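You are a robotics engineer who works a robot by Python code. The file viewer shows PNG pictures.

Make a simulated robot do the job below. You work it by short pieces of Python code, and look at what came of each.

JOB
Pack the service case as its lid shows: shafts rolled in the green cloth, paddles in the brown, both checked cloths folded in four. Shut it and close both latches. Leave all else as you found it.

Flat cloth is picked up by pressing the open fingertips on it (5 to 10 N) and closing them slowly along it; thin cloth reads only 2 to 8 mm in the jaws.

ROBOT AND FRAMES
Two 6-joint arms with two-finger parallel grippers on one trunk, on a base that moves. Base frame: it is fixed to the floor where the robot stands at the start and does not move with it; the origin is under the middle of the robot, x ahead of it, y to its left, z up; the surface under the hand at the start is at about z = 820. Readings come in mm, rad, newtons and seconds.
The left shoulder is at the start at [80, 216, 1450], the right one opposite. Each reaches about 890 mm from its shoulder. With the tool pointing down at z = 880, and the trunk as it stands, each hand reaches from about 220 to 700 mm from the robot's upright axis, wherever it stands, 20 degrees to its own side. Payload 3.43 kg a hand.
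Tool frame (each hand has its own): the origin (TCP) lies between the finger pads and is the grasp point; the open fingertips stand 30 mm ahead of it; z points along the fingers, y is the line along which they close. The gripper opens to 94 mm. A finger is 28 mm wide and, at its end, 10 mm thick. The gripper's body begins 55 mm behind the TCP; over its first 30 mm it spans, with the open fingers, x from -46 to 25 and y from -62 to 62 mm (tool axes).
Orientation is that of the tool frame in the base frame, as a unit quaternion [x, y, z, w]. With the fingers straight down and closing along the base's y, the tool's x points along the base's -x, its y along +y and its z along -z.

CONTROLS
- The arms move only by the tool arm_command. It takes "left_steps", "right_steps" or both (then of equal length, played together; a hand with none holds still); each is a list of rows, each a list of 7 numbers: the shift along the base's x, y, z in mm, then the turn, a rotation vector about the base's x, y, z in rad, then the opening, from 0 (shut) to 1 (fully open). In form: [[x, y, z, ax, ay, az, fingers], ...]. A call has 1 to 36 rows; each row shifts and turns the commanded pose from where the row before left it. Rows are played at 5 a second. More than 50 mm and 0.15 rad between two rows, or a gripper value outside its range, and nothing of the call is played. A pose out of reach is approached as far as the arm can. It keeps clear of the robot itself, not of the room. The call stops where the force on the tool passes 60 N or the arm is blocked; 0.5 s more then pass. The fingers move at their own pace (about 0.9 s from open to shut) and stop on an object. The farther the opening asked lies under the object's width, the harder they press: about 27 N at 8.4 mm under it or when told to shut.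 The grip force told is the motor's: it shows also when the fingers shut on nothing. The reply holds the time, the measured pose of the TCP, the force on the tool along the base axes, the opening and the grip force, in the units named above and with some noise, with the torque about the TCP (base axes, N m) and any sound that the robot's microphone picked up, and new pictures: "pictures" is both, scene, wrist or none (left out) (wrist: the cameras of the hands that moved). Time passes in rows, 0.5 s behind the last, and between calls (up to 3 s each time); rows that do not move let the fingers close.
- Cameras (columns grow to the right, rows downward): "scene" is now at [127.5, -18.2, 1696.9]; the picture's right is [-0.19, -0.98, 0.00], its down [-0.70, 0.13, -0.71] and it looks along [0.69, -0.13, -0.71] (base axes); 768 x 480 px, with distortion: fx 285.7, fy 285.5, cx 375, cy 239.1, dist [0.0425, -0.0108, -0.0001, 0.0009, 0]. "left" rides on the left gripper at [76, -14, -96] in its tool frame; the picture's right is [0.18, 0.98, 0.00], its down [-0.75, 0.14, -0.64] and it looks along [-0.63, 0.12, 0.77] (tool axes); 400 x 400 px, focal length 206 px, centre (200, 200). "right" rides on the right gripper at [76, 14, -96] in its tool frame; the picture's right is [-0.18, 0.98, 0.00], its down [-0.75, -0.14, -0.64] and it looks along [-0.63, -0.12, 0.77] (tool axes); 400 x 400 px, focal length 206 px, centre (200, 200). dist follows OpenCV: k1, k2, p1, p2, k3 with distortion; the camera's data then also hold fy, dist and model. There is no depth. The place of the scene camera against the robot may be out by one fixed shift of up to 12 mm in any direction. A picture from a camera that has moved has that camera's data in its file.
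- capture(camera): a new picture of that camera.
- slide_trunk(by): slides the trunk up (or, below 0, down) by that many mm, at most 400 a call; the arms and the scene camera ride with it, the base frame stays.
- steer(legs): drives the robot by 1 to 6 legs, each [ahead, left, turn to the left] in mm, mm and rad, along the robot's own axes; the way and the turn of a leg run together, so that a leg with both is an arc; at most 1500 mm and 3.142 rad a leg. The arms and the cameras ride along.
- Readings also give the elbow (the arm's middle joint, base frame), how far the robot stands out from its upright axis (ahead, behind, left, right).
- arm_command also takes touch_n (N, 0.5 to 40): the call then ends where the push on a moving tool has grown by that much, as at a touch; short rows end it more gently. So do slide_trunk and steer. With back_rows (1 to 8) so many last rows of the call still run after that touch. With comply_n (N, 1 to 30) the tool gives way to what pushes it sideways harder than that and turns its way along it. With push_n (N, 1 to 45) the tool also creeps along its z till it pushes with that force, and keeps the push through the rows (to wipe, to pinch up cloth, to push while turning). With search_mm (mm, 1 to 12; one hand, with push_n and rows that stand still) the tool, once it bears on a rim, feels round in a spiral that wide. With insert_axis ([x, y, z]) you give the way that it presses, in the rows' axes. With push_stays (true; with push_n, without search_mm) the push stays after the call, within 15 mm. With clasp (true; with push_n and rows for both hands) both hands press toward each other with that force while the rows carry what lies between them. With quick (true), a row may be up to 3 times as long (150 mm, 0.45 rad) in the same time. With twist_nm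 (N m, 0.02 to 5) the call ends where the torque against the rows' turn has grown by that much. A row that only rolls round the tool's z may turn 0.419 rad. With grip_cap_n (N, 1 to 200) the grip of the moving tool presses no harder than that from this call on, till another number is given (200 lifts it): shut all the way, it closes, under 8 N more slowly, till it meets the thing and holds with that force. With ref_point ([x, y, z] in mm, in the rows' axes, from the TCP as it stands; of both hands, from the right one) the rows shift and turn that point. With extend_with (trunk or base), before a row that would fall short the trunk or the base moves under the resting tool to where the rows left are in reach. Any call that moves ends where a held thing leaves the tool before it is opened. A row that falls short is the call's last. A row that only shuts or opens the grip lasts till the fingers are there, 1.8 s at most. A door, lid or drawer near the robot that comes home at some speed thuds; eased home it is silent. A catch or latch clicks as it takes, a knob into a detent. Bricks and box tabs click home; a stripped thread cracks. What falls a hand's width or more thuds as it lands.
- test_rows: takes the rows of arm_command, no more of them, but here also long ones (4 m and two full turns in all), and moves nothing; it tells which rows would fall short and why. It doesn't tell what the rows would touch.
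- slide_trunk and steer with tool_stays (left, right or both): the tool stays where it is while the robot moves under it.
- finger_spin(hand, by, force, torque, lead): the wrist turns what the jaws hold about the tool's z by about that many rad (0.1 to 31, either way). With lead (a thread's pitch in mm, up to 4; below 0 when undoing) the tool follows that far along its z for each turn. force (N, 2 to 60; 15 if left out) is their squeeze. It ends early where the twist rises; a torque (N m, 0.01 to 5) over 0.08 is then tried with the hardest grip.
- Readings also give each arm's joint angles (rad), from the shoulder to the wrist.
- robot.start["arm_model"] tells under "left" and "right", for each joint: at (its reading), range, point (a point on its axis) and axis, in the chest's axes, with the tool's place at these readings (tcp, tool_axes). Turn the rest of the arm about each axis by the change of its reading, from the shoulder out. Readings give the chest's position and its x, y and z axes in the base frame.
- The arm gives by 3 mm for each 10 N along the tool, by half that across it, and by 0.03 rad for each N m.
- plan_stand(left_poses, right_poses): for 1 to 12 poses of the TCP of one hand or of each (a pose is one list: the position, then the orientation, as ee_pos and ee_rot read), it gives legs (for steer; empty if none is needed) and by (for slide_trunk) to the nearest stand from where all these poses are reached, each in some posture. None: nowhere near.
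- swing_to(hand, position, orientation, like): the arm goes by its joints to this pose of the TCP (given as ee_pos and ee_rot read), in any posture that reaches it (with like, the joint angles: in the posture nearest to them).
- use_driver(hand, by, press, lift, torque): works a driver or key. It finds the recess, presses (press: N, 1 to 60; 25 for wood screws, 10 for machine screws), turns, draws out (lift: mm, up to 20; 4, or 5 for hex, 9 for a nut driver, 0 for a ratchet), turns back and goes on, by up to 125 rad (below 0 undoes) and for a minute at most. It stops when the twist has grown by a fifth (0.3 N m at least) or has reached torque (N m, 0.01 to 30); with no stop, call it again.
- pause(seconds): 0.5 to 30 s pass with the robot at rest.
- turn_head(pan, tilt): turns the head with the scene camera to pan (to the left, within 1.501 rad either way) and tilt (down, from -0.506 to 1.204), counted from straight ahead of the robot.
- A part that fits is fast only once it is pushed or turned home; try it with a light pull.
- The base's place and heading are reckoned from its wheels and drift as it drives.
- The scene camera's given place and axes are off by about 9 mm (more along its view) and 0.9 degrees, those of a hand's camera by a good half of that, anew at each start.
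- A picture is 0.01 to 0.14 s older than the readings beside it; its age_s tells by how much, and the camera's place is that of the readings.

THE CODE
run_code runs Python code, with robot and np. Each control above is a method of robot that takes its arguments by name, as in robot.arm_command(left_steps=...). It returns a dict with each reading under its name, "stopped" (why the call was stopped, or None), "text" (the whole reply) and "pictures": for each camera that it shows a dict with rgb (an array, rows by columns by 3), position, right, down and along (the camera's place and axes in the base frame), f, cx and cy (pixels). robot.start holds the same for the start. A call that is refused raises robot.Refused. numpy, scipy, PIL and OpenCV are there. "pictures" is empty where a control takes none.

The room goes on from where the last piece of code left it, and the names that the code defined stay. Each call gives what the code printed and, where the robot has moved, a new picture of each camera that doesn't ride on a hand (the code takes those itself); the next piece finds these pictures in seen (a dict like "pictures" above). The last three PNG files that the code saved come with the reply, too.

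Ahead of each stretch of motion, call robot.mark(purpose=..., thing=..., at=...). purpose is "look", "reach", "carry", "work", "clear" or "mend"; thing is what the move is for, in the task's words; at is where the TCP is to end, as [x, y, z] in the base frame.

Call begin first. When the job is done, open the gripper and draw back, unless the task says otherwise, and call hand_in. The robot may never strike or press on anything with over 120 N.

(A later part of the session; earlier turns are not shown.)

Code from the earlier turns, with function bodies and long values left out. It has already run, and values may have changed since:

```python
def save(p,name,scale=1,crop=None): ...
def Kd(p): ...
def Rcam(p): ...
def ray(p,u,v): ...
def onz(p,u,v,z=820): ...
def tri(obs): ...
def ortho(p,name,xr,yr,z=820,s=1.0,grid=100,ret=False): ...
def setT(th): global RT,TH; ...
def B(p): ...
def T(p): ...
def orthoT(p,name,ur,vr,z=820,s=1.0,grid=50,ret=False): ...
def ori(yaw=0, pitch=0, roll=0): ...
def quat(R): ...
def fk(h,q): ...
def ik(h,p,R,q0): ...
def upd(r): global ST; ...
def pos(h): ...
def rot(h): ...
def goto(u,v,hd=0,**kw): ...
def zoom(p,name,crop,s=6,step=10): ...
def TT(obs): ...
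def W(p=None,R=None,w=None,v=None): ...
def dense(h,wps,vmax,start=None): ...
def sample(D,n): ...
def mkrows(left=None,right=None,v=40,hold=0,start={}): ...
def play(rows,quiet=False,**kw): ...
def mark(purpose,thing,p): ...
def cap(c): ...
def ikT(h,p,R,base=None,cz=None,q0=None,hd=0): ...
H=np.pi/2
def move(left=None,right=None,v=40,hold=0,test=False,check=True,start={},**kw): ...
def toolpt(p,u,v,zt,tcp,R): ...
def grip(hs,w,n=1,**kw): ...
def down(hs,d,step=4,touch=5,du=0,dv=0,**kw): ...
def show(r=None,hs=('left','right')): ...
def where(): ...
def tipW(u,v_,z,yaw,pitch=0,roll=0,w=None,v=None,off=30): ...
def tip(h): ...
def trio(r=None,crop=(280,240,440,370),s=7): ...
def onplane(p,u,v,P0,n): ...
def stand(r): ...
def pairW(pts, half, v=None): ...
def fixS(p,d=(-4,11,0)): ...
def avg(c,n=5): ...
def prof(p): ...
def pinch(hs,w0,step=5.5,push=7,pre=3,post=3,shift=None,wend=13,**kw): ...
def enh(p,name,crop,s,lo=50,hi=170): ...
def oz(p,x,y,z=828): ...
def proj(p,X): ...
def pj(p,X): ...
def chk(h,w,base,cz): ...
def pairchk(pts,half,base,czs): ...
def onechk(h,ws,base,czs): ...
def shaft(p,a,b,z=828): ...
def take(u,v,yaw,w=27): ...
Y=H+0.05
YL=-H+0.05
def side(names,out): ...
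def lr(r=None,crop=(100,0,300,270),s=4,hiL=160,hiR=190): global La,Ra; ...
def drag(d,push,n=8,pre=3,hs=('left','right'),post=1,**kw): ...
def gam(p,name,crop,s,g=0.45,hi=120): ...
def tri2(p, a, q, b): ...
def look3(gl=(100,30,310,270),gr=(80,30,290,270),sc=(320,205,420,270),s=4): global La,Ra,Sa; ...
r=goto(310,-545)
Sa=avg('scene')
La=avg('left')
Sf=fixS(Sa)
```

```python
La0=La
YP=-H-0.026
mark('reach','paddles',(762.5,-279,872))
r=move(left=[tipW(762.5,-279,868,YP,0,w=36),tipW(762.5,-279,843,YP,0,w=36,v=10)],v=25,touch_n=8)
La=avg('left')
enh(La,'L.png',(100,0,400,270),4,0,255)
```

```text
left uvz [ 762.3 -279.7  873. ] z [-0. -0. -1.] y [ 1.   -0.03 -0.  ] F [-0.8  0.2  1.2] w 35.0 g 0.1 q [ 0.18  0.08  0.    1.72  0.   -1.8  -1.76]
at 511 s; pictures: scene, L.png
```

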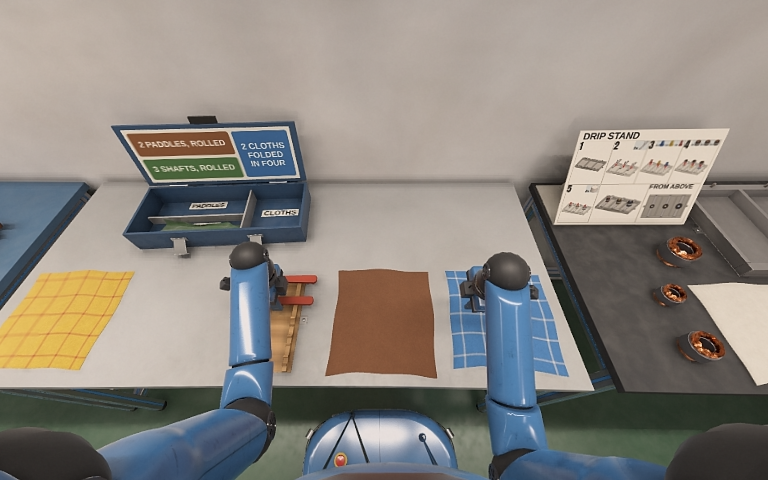

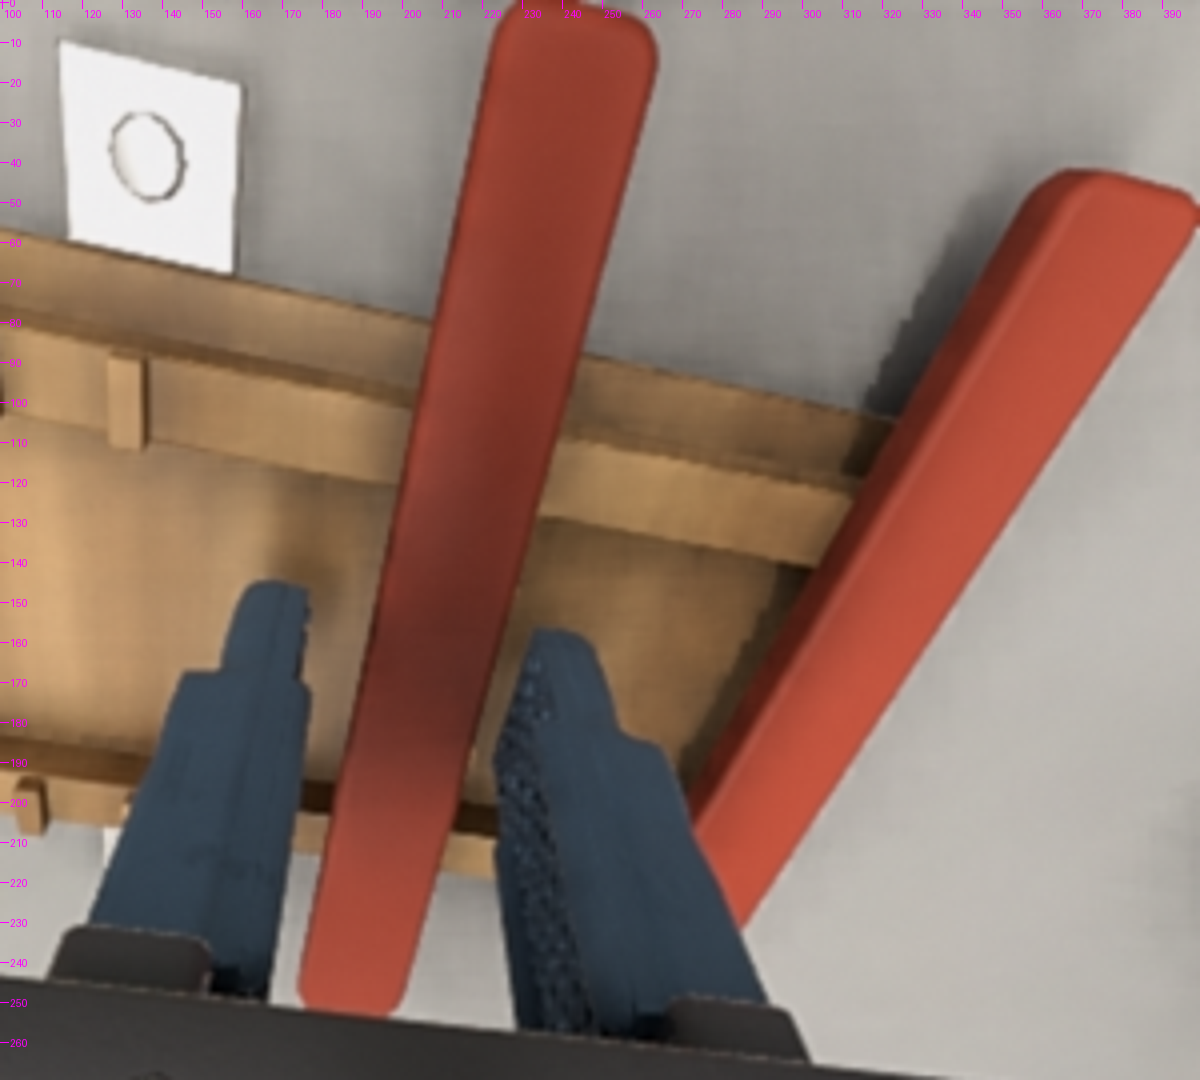

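```python
print(tri2(La0,(325,24),La,(385,45)))
print(tri2(La0,(309,35),La,(361,58)))
print(tri2(La0,(187,203),La,(187,254)))
for z in (848,851):
  print(z,[np.round(oz(La,x,y,z),1).tolist() for x,y in [(223,12),(264,16),(192,155),(225,160),(174,245),(200,247),(243,-1)]])
  print(z,[np.round(oz(La,x,y,z),1).tolist() for x,y in [(362,56),(399,56),(281,195),(285,231),(340,145),(310,147)]])
```

```text
(array([ 831. , -195.7,  856.7]), 0.2)
(array([ 823.3, -202.4,  856.8]), 1.6)
(array([ 763.7, -369.8,  850.9]), 1.3)
848 [[758.9, -196.2, 848.0], [777.1, -194.5, 848.0], [755.0, -266.5, 848.0], [777.1, -266.6, 848.0], [751.0, -362.0, 848.0], [775.7, -361.1, 848.0], [766.4, -190.8, 848.0]]
848 [[829.3, -200.7, 848.0], [847.1, -197.8, 848.0], [825.9, -288.8, 848.0], [846.1, -326.7, 848.0], [846.1, -244.7, 848.0], [828.1, -249.0, 848.0]]
851 [[758.7, -196.3, 851.0], [776.4, -194.7, 851.0], [754.8, -265.0, 851.0], [776.4, -265.1, 851.0], [750.9, -358.1, 851.0], [775.0, -357.2, 851.0], [765.9, -191.1, 851.0]]
851 [[827.4, -200.7, 851.0], [844.7, -197.9, 851.0], [824.0, -286.7, 851.0], [843.7, -323.6, 851.0], [843.7, -243.6, 851.0], [826.2, -247.8, 851.0]]
at 511 s; pictures: none, as the robot has not moved
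```

```python
for (a,b,u0) in [((361,60),(352,60),823.5),((324,120),(313.5,120),822.5),((281,195),(273,195),820.5)]:
    print(np.round(onplane(La,*a,(u0,0,0),(1,0,0)),1),np.round(onplane(La,*b,(u0,0,0),(1,0,0)),1))
r=move(left=[tipW(764.4,-279,843,YP,0,w=28)],v=10)
r=grip(('left',),0,1)
La=avg('left')
enh(La,'L.png',(100,0,400,270),4,0,255)
```

```text
[ 823.5 -202.3  857.7] [ 823.5 -202.9  851.3]
[ 822.5 -230.   856.1] [ 822.5 -233.3  846.6]
[ 820.5 -282.7  856.7] [ 820.5 -290.4  847.1]
left uvz [ 764.7 -279.   873.1] z [-0.    0.01 -1.  ] y [ 1.   -0.02 -0.  ] F [-0.1  0.8  1.2] w 28.0 g 0.0 q [ 0.18  0.09  0.    1.71 -0.01 -1.8  -1.76]
left uvz [ 764.  -279.1  873.4] z [-0.    0.01 -1.  ] y [ 1.   -0.02 -0.  ] F [ 0.1 -0.7  1.3] w 21.0 g 26.9 q [ 0.18  0.09  0.    1.71 -0.01 -1.8  -1.76]
at 513 s; pictures: scene, L.png
```

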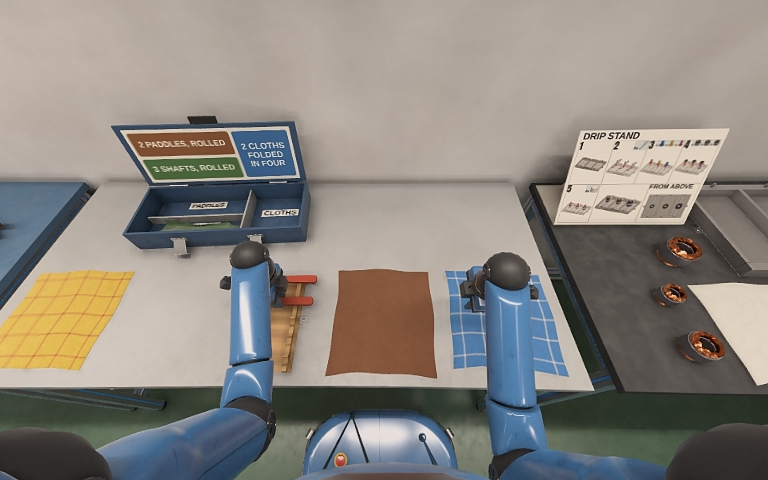

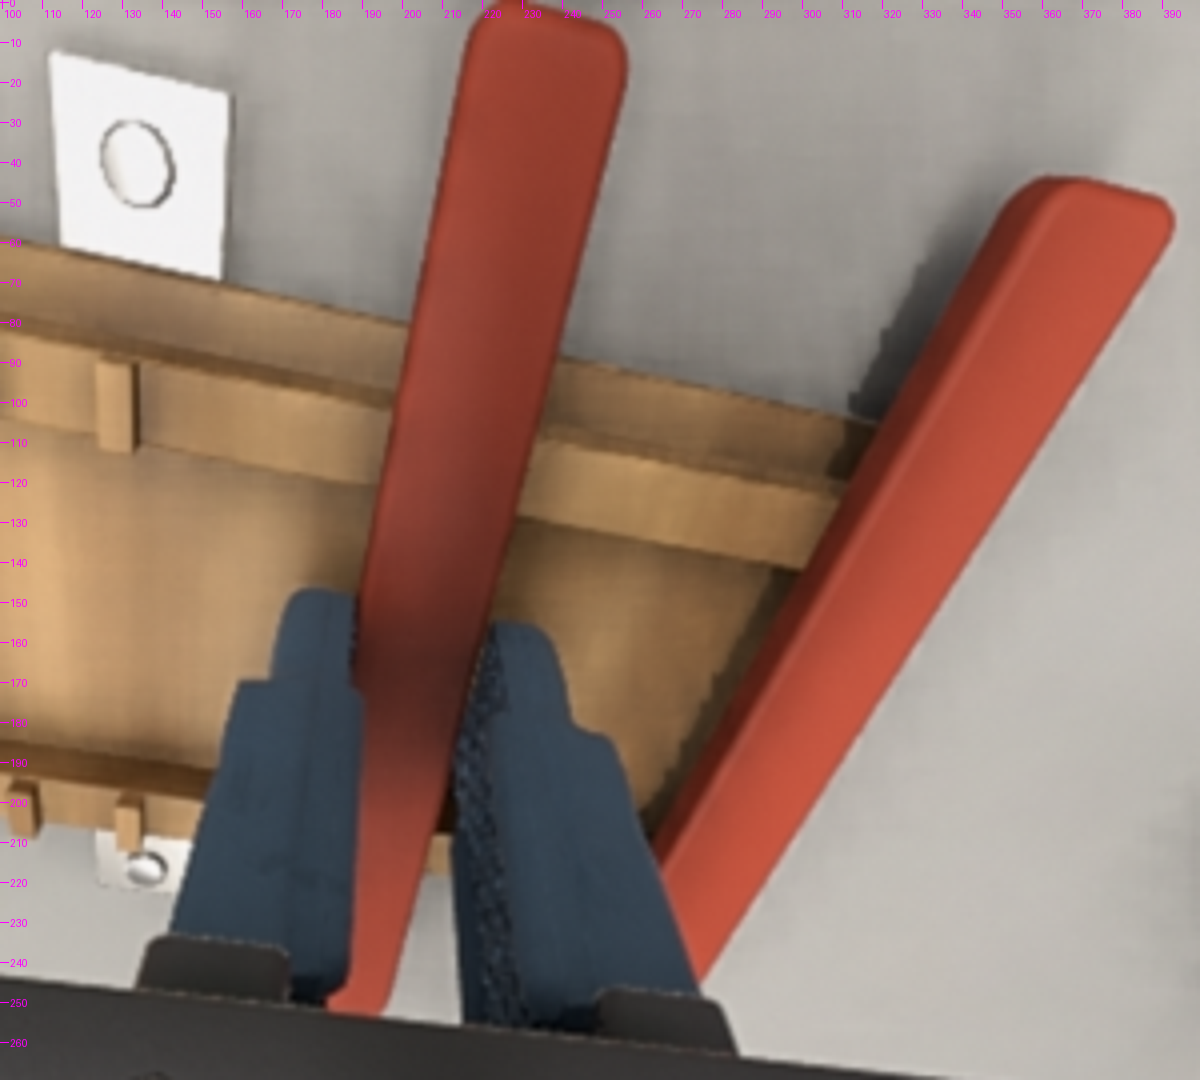

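```python
mark('carry','paddles',(830,-283,875))
r=move(left=[tipW(768,-279.5,862,YP),tipW(800,-282,868,YP),tipW(829.8,-283.4,864,YP),tipW(829.8,-283.4,855,YP,v=5)],v=30,touch_n=7)
La=avg('left')
enh(La,'L.png',(100,0,300,270),4,0,255)
```

```text
left uvz [ 830.5 -283.   885.4] z [ 0. -0. -1.] y [ 1.   -0.03  0.  ] F [ 0.8 -0.2 -0.4] w 21.0 g 26.9 q [ 0.15  0.27  0.    1.51  0.   -1.78 -1.73]
at 517 s; pictures: scene, L.png
```

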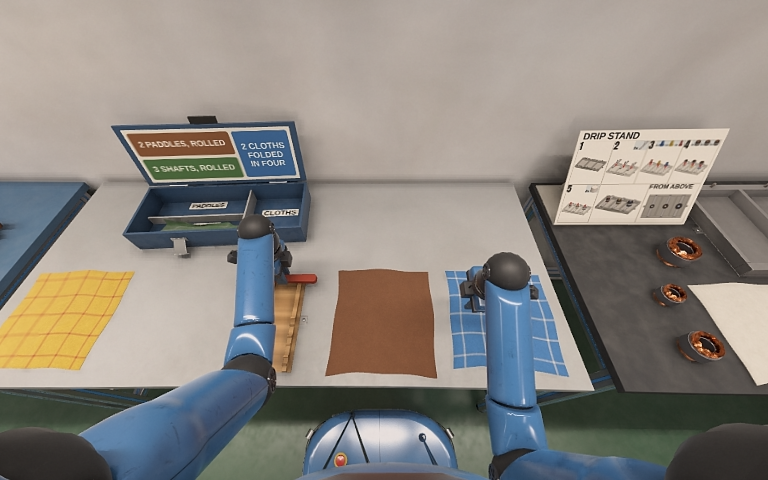

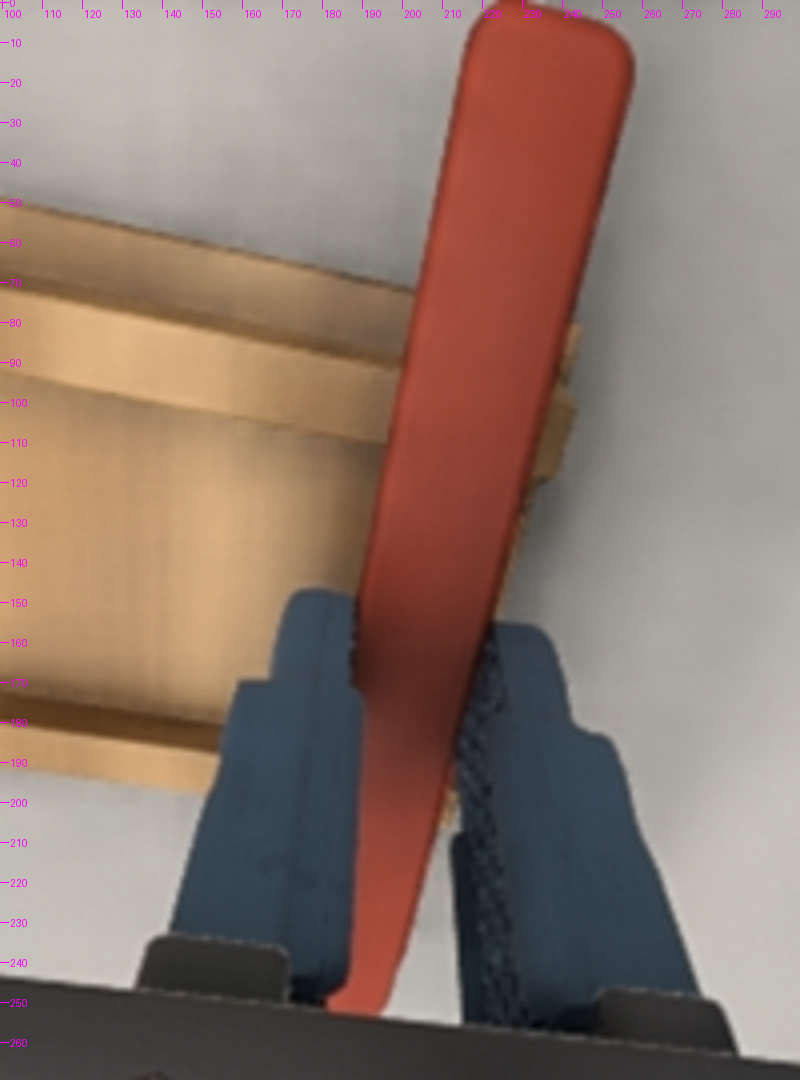

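```python
r=grip(('left',),29,1)
mark('reach','paddles',(830,-283,874))
r=move(left=[tipW(830,-283.4,844,YP,w=29)],v=8,touch_n=7)
r=grip(('left',),0,1)
mark('carry','paddles',(783,-577,854))
r=move(left=[tipW(829,-286,868,YP)],v=15)
La=avg('left');Sa=avg('scene')
enh(La,'L.png',(100,0,300,270),4,0,255)
enh(Sa,'S.png',(240,230,360,330),8,0,255)
```

```text
left uvz [ 829.8 -283.   885.1] z [ 0. -0. -1.] y [ 1.   -0.03  0.  ] F [-0.1  0.3  0.6] w 29.0 g 0.1 q [ 0.15  0.27  0.    1.51  0.   -1.78 -1.73]
left uvz [ 830.1 -283.9  875.9] z [ 0. -0. -1.] y [ 1.   -0.03  0.  ] F [-1.9 -0.3  2.5] w 29.0 g 0.1 q [ 0.14  0.27  0.    1.48  0.   -1.74 -1.73]
left uvz [ 830.9 -283.9  875.9] z [ 0.01 -0.   -1.  ] y [ 1.   -0.03  0.01] F [0.1 0.6 5.2] w 21.3 g 26.9 q [ 0.14  0.27  0.    1.48  0.   -1.74 -1.73]
left uvz [ 827.5 -286.2  896.3] z [-0.  0. -1.] y [ 1.   -0.03 -0.  ] F [-0.3  2.5 -2.3] w 21.3 g 27.1 q [ 0.14  0.27  0.    1.55  0.   -1.82 -1.73]
at 520 s; pictures: scene, L.png, S.png
```

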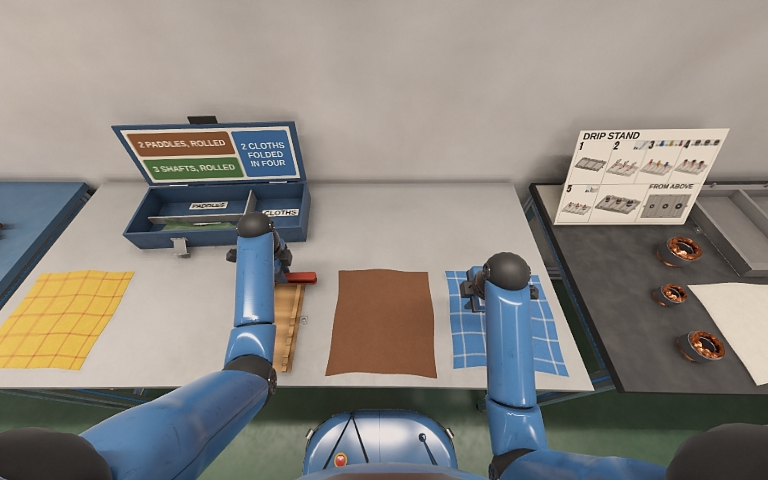

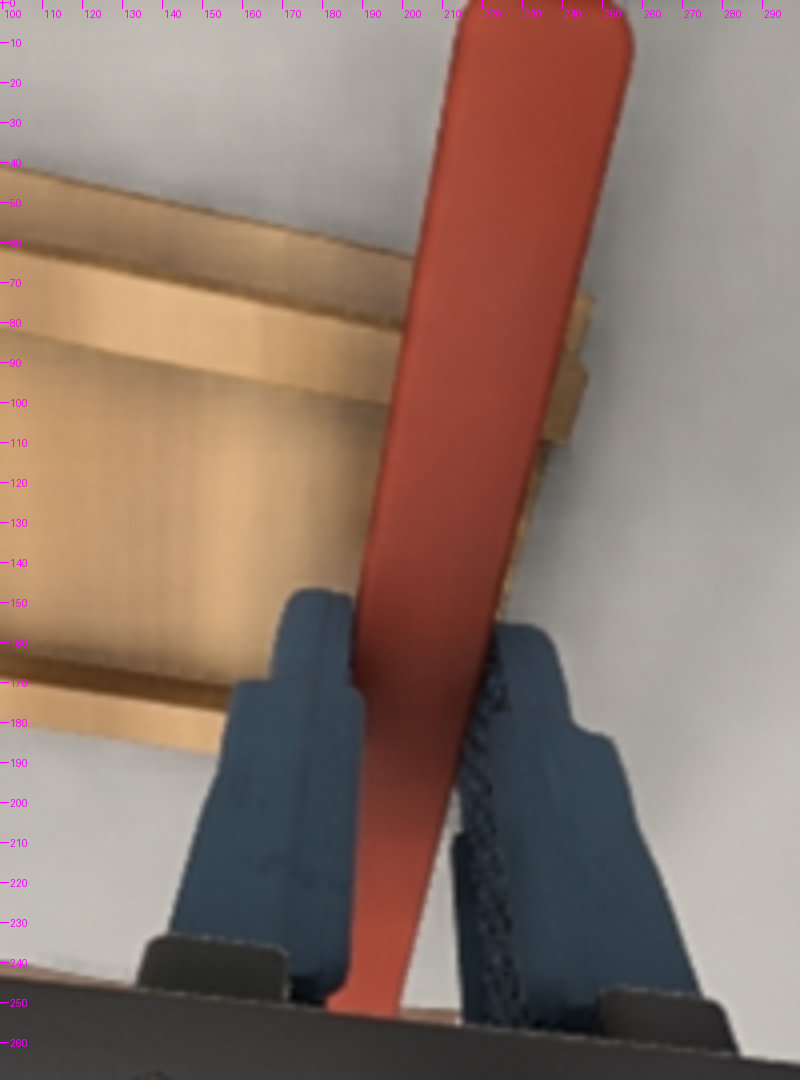

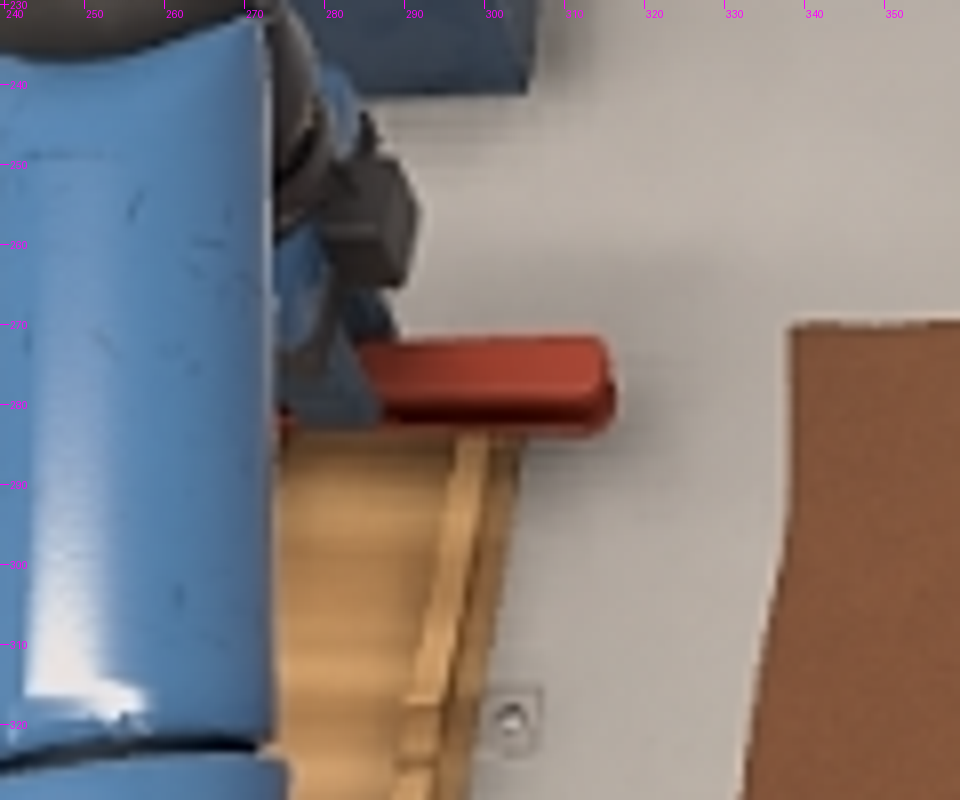

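```python
Sa=avg('scene',12);Sf=fixS(Sa)
print(np.round(np.asarray(Sa['rgb'])[268:288,306:312].mean(1)).astype(int))
for z in (846,856,866,876,886):
    print(z,np.round(pj(Sf,[818,-355,z]),1),np.round(pj(Sf,[841,-355,z]),1))
enh(Sa,'S.png',(270,260,330,300),16,0,220)
```

```text
[[160 152 144]
 [160 150 143]
 [167 150 142]
 [178 140 129]
 [138  68  54]
 [158  69  53]
 [163  69  51]
 [163  68  51]
 [162  68  51]
 [162  69  52]
 [165  76  60]
 [135  58  43]
 [ 88  28  17]
 [ 58  11   2]
 [ 55  11   2]
 [ 99  56  47]
 [ 97  66  58]
 [113  97  90]
 [104  95  89]
 [116 109 102]]
846 [309.9 282.8] [310.8 276.1]
856 [309.3 281.2] [310.2 274.5]
866 [308.7 279.7] [309.6 272.9]
876 [308.  278.1] [309.  271.3]
886 [307.4 276.5] [308.4 269.7]
at 520 s; pictures: S.png
```

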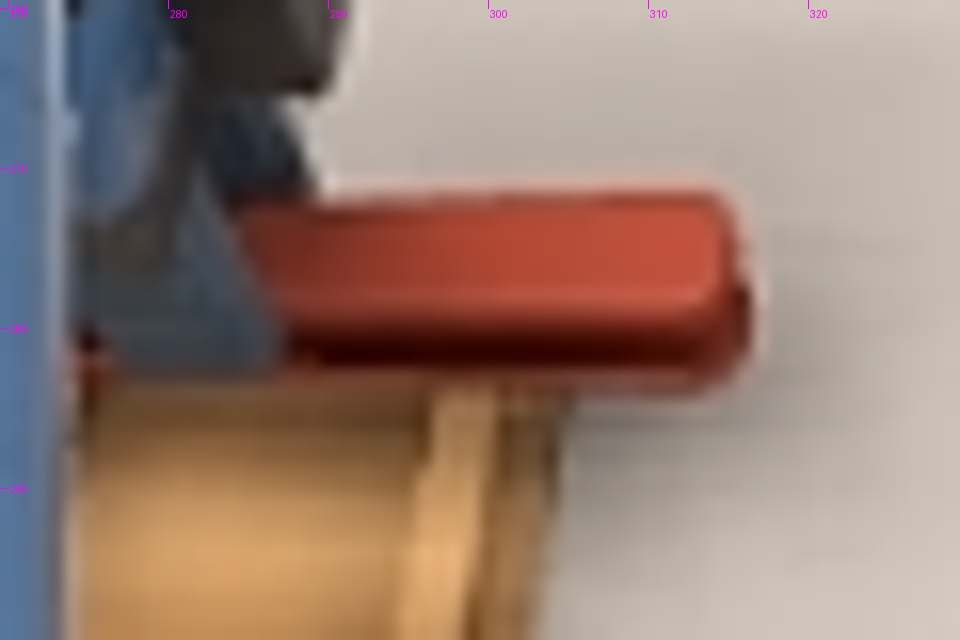

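```python
r=move(left=[tipW(800,-325,868,YP)],v=25)
La=avg('left');Sa=avg('scene',8)
enh(La,'L.png',(100,0,400,270),3,0,255)
enh(Sa,'S.png',(250,250,350,320),10,0,220)
```

```text
left uvz [ 800.8 -325.1  898.5] z [-0.  0. -1.] y [ 1.   -0.03 -0.  ] F [ 1.3  0.1 -3.5] w 21.3 g 27.5 q [ 0.06  0.18  0.    1.67  0.   -1.85 -1.64]
at 521 s; pictures: scene, L.png, S.png
```

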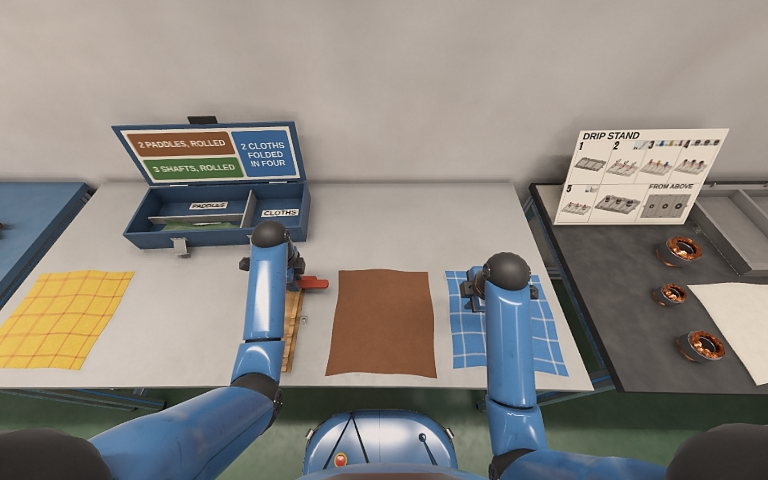

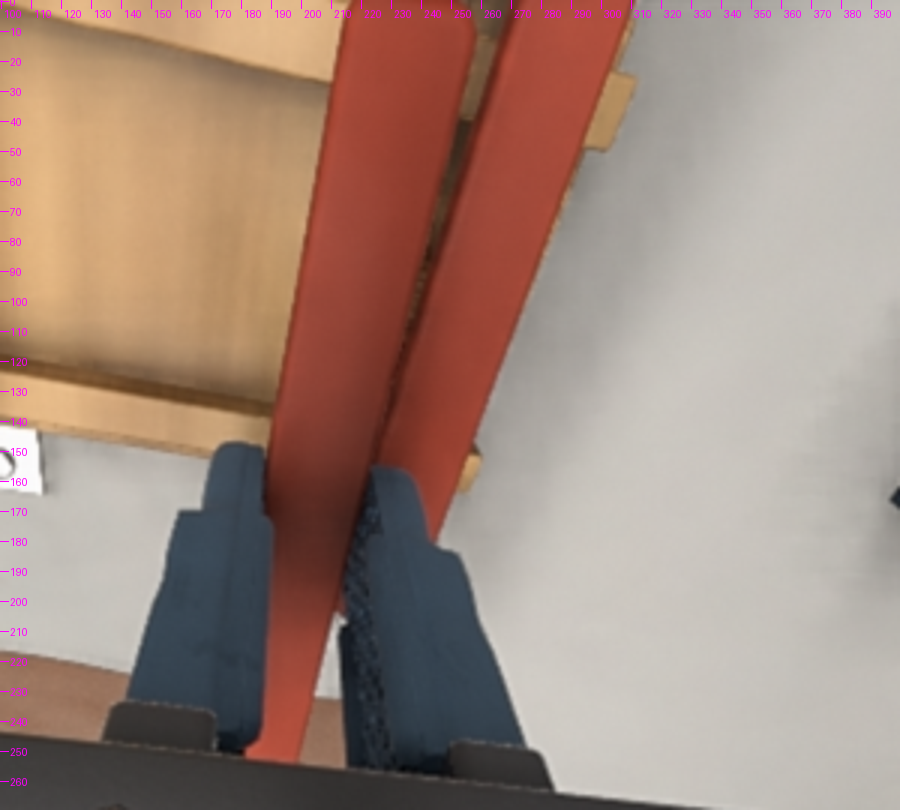

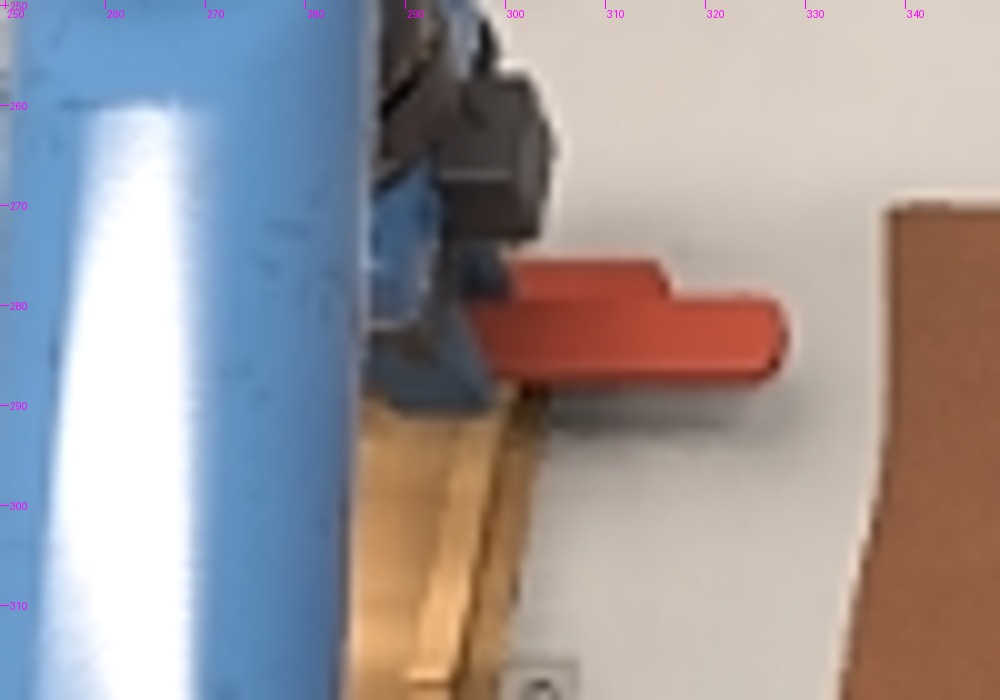

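```python
YB=-H-0.03
r=move(left=[tipW(788,-440,868,YB),tipW(783,-560,850,YB),tipW(783,-580,835,YB),tipW(783,-580,823.5,YB,v=8)],v=90)
La=avg('left')
orthoT(La,'L0.png',(680,900),(-740,-420),z=822.5,s=3,grid=20)
r=grip(('left',),28,1)
La=avg('left')
enh(La,'L.png',(100,0,300,270),3,0,255)
```

```text
left uvz [ 783.  -579.5  852.9] z [-0. -0. -1.] y [ 1.   -0.03 -0.  ] F [-0.1  2.  -1.5] w 21.0 g 27.2 q [-0.52  0.3   0.    1.36  0.   -1.66 -1.07]
left uvz [ 783.3 -579.6  852.7] z [-0. -0. -1.] y [ 1.   -0.03 -0.  ] F [-0.4  0.  -2.5] w 28.0 g 0.0 q [-0.52  0.31  0.    1.35  0.   -1.66 -1.07]
at 524 s; pictures: scene, L0.png, L.png
```

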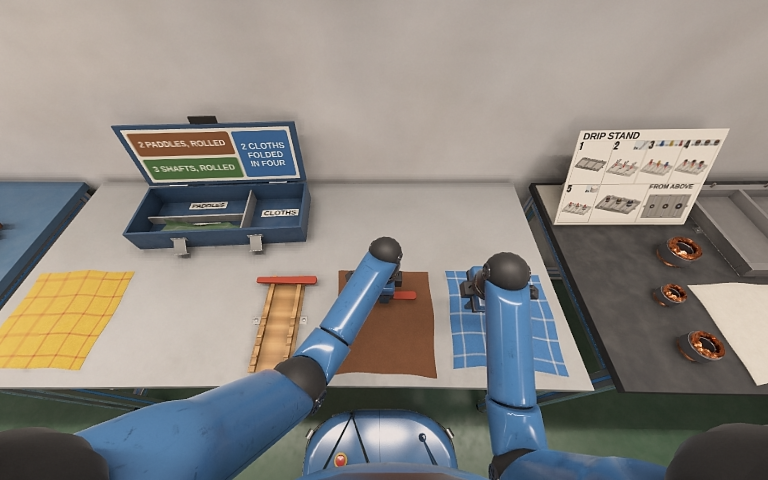

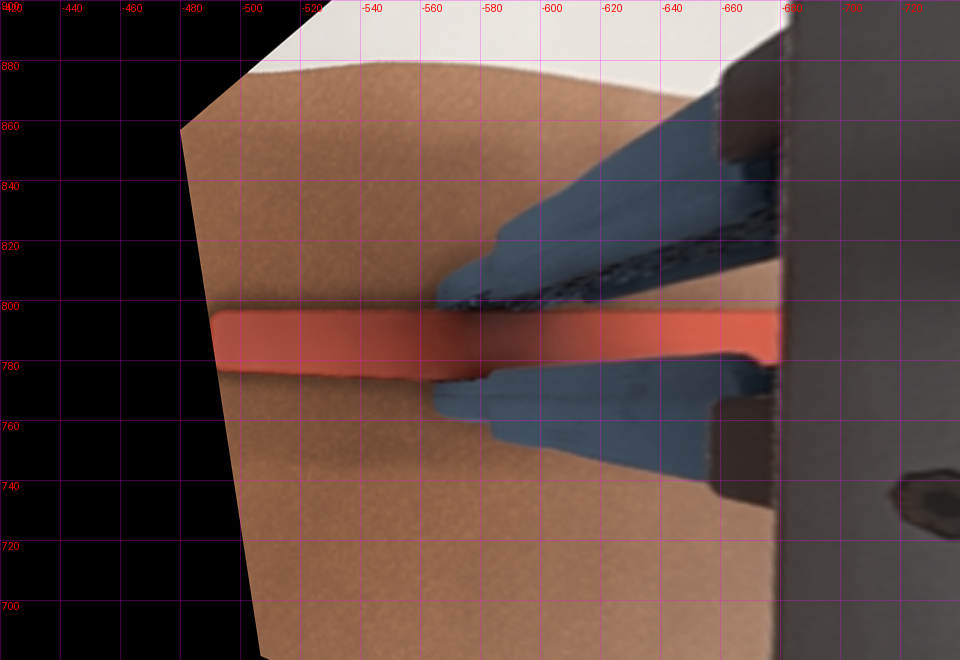

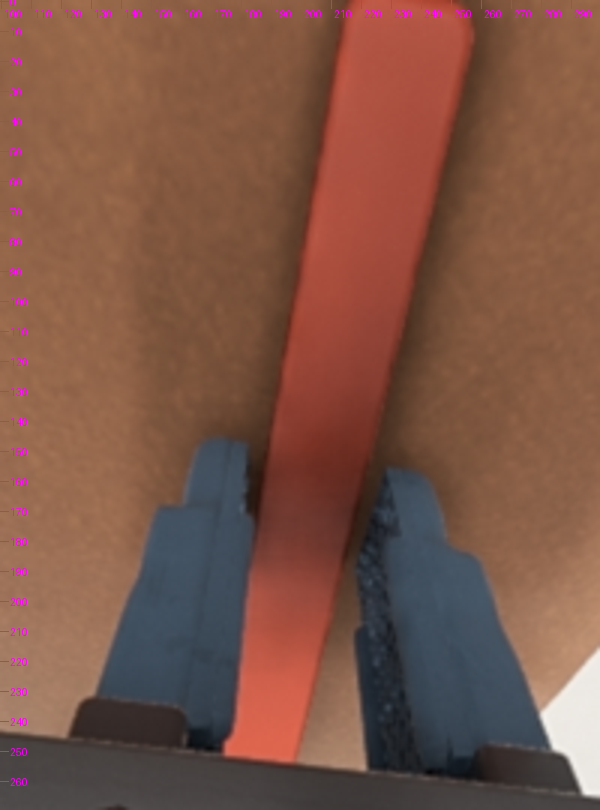

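```python
La1=La
mark('reach','paddles',(830,-283,874))
r=move(left=[tipW(784,-575,850,YB,w=30),tipW(795,-520,880,YB,w=34),tipW(825,-330,885,YP,w=36),tipW(830,-285,870,YP,w=36)],v=110)
La=avg('left');Sa=avg('scene',8)
enh(La,'L.png',(100,0,400,270),3,0,255)
enh(Sa,'S.png',(330,255,450,330),8,0,220)
```

```text
left uvz [ 829.1 -284.6  900.5] z [ 0.01 -0.   -1.  ] y [ 1.   -0.03  0.01] F [-1.1  2.2 -1.3] w 33.9 g 0.0 q [ 0.14  0.27  0.    1.56  0.   -1.82 -1.73]
at 526 s; pictures: scene, L.png, S.png
```

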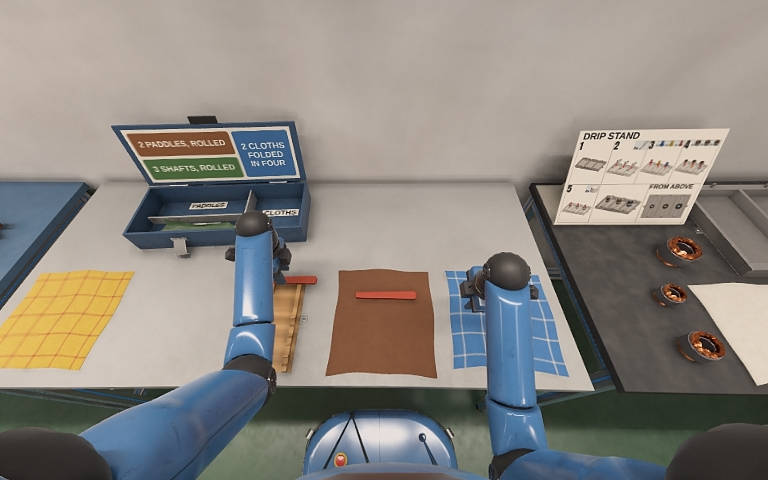

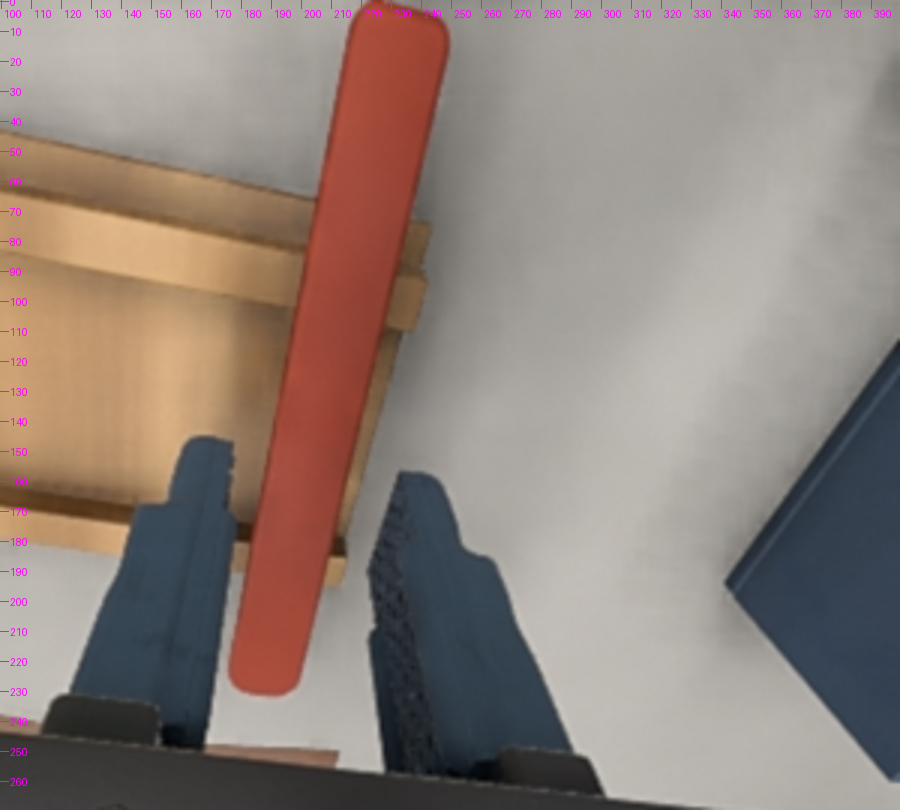

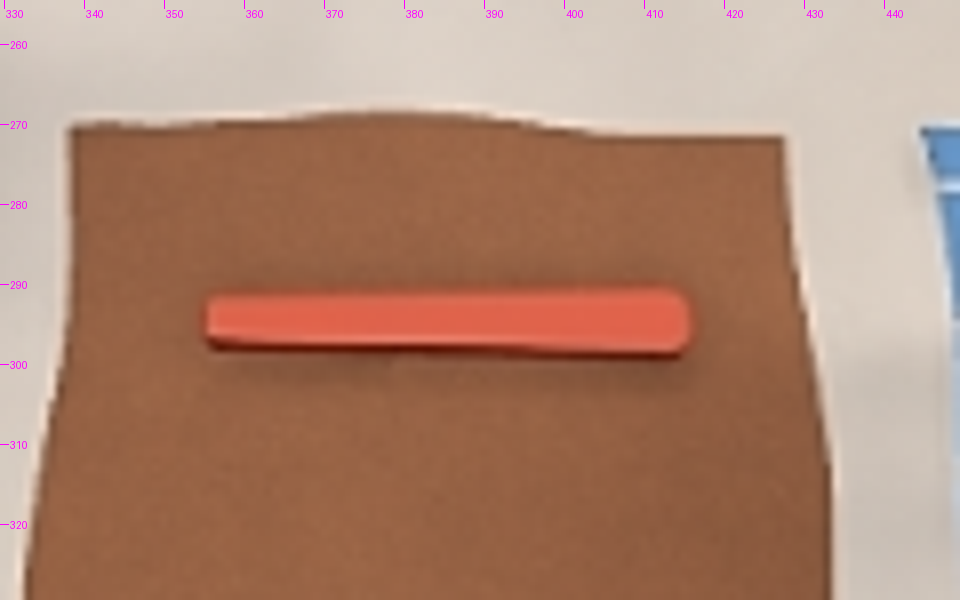

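```python
print('left end',tri2(La0,(325,24),La,(235,3)))
print('far-left corner',tri2(La0,(334,32),La,(249.5,14)))
for z in (850,855):
  print(z,[np.round(oz(La,x,y,z),1).tolist() for x,y in [(216,12),(249.5,14),(190,150),(218,153),(176,222),(200,224),(235,2),(188,231.5)]])
Sf=fixS(Sa)
for x,y in [(355.3,294),(415.8,294.5),(385,290.8),(385,297.3)]: print(np.round(oz(Sf,x,y,832),1))
for z in (830,834):
  print(z,[np.round(oz(La1,x,y,z),1).tolist() for x,y in [(213,12),(257,12),(202,80),(240.7,80),(188.5,150),(222,153)]])
```

```text
left end (array([ 833.2, -195.5,  852.8]), 0.2)
far-left corner (array([ 841.5, -198.4,  854. ]), 0.4)
850 [[824.5, -200.3, 850.0], [842.2, -198.3, 850.0], [821.1, -280.8, 850.0], [843.0, -279.9, 850.0], [817.1, -362.4, 850.0], [841.9, -361.5, 850.0], [833.4, -195.0, 850.0], [831.1, -375.0, 850.0]]
855 [[824.2, -200.6, 855.0], [841.3, -198.6, 855.0], [820.9, -278.3, 855.0], [842.1, -277.5, 855.0], [817.1, -357.1, 855.0], [841.0, -356.3, 855.0], [832.8, -195.5, 855.0], [830.6, -369.3, 855.0]]
[ 785.9 -493.3  832. ]
[ 782.8 -676.2  832. ]
[ 795.6 -583.6  832. ]
[ 774.4 -582.9  832. ]
830 [[776.1, -496.9, 830.0], [794.7, -494.0, 830.0], [775.5, -522.8, 830.0], [794.9, -519.8, 830.0], [773.2, -562.2, 830.0], [794.5, -561.0, 830.0]]
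834 [[776.0, -497.1, 834.0], [794.0, -494.3, 834.0], [775.4, -522.2, 834.0], [794.2, -519.3, 834.0], [773.1, -560.2, 834.0], [793.7, -559.1, 834.0]]
at 526 s; pictures: none, as the robot has not moved
```

```python
r=move(left=[tipW(830.5,-283,843,YP,w=34)],v=12,touch_n=7)
La=avg('left');enh(La,'L.png',(100,0,300,270),3,0,255)
r=grip(('left',),0,1)
La=avg('left');enh(La,'R.png',(100,0,300,270),3,0,255)
side(['L.png','R.png'],'LR.png')
```

```text
left uvz [ 831.  -283.2  872.8] z [-0.  0. -1.] y [ 1.   -0.03 -0.  ] F [ 1.4 -2.9 -0.7] w 33.9 g 0.1 q [ 0.14  0.27  0.    1.47  0.   -1.74 -1.73]
left uvz [ 831.2 -283.2  872.3] z [-0.  0. -1.] y [ 1.   -0.02 -0.  ] F [ 1.6 -3.7  0.7] w 21.0 g 26.9 q [ 0.14  0.27  0.    1.46  0.   -1.74 -1.73]
at 529 s; pictures: scene, LR.png
```

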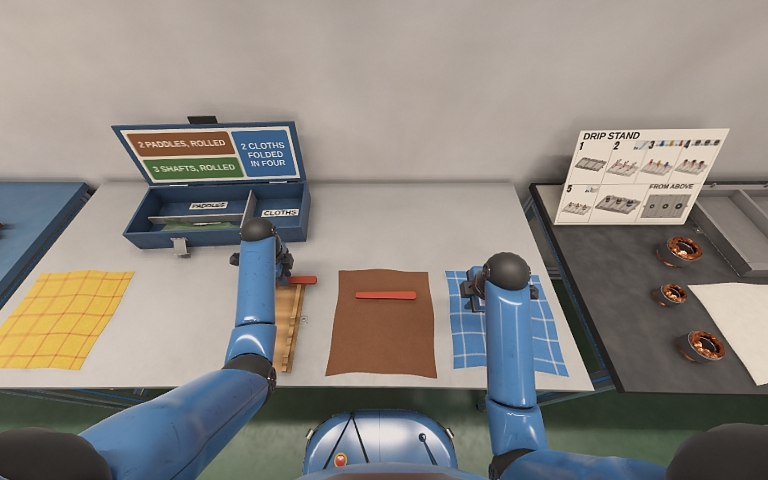

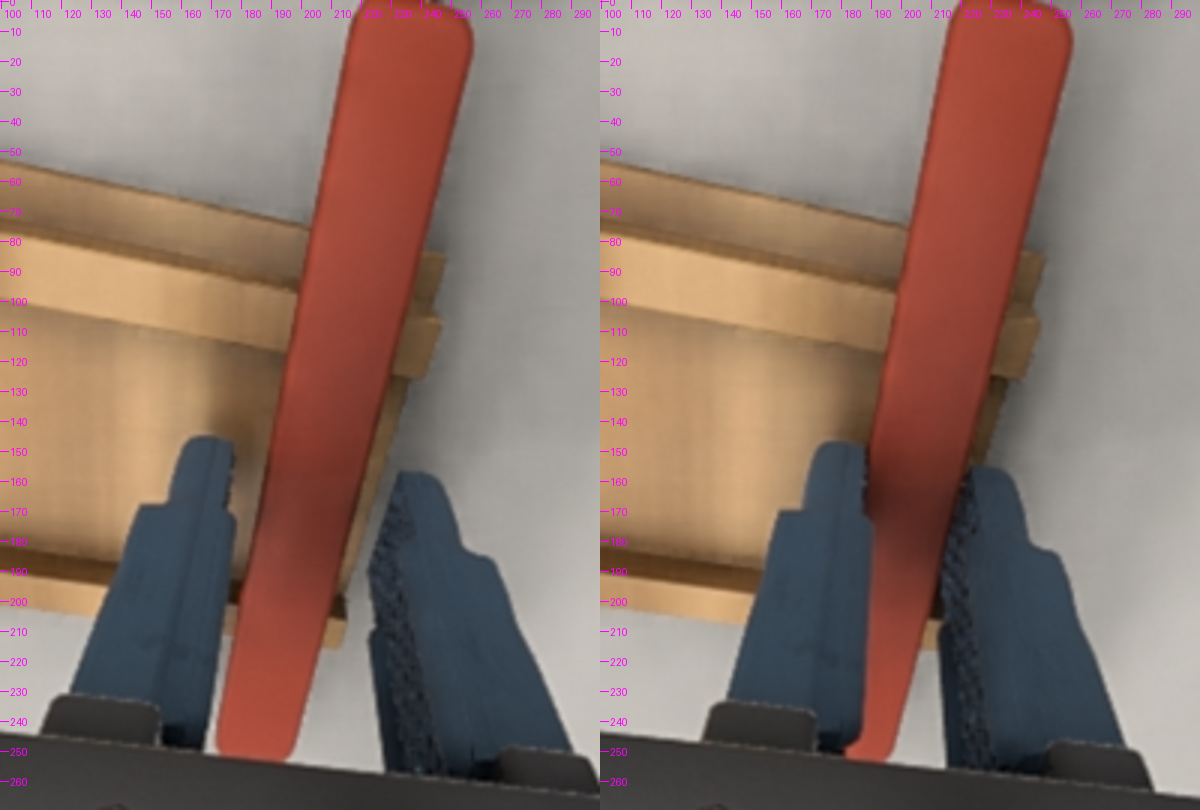

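```python
mark('carry','paddles',(783,-578,862))
r=move(left=[tipW(829,-286,864,YP),tipW(795,-440,868,YB),tipW(784,-560,856,YB),tipW(783,-578.5,842,YB)],v=90)
La=avg('left');enh(La,'L.png',(100,0,300,270),3,0,255)
r=move(left=[tipW(783,-578.5,829,YB)],v=6,touch_n=5)
La=avg('left');enh(La,'R.png',(100,0,300,270),3,0,255)
side(['L.png','R.png'],'LR.png')
```

```text
left uvz [ 783.2 -579.   872.8] z [-0.  0. -1.] y [ 1.   -0.03 -0.  ] F [ 1.1 -0.6 -0.5] w 21.0 g 26.9 q [-0.52  0.3   0.    1.42  0.   -1.73 -1.07]
STOPPED: stopped in row 4 (left hand): the force on the tool changed by as much as was asked; the commanded pose now lies on the row's line, as far along as the tool got
left uvz [ 782.9 -579.5  866.9] z [-0. -0. -1.] y [ 1.   -0.03 -0.  ] F [ 0.  -0.2  2.4] w 21.0 g 26.9 q [-0.52  0.3   0.    1.4   0.   -1.71 -1.07]
at 532 s; pictures: scene, LR.png
```

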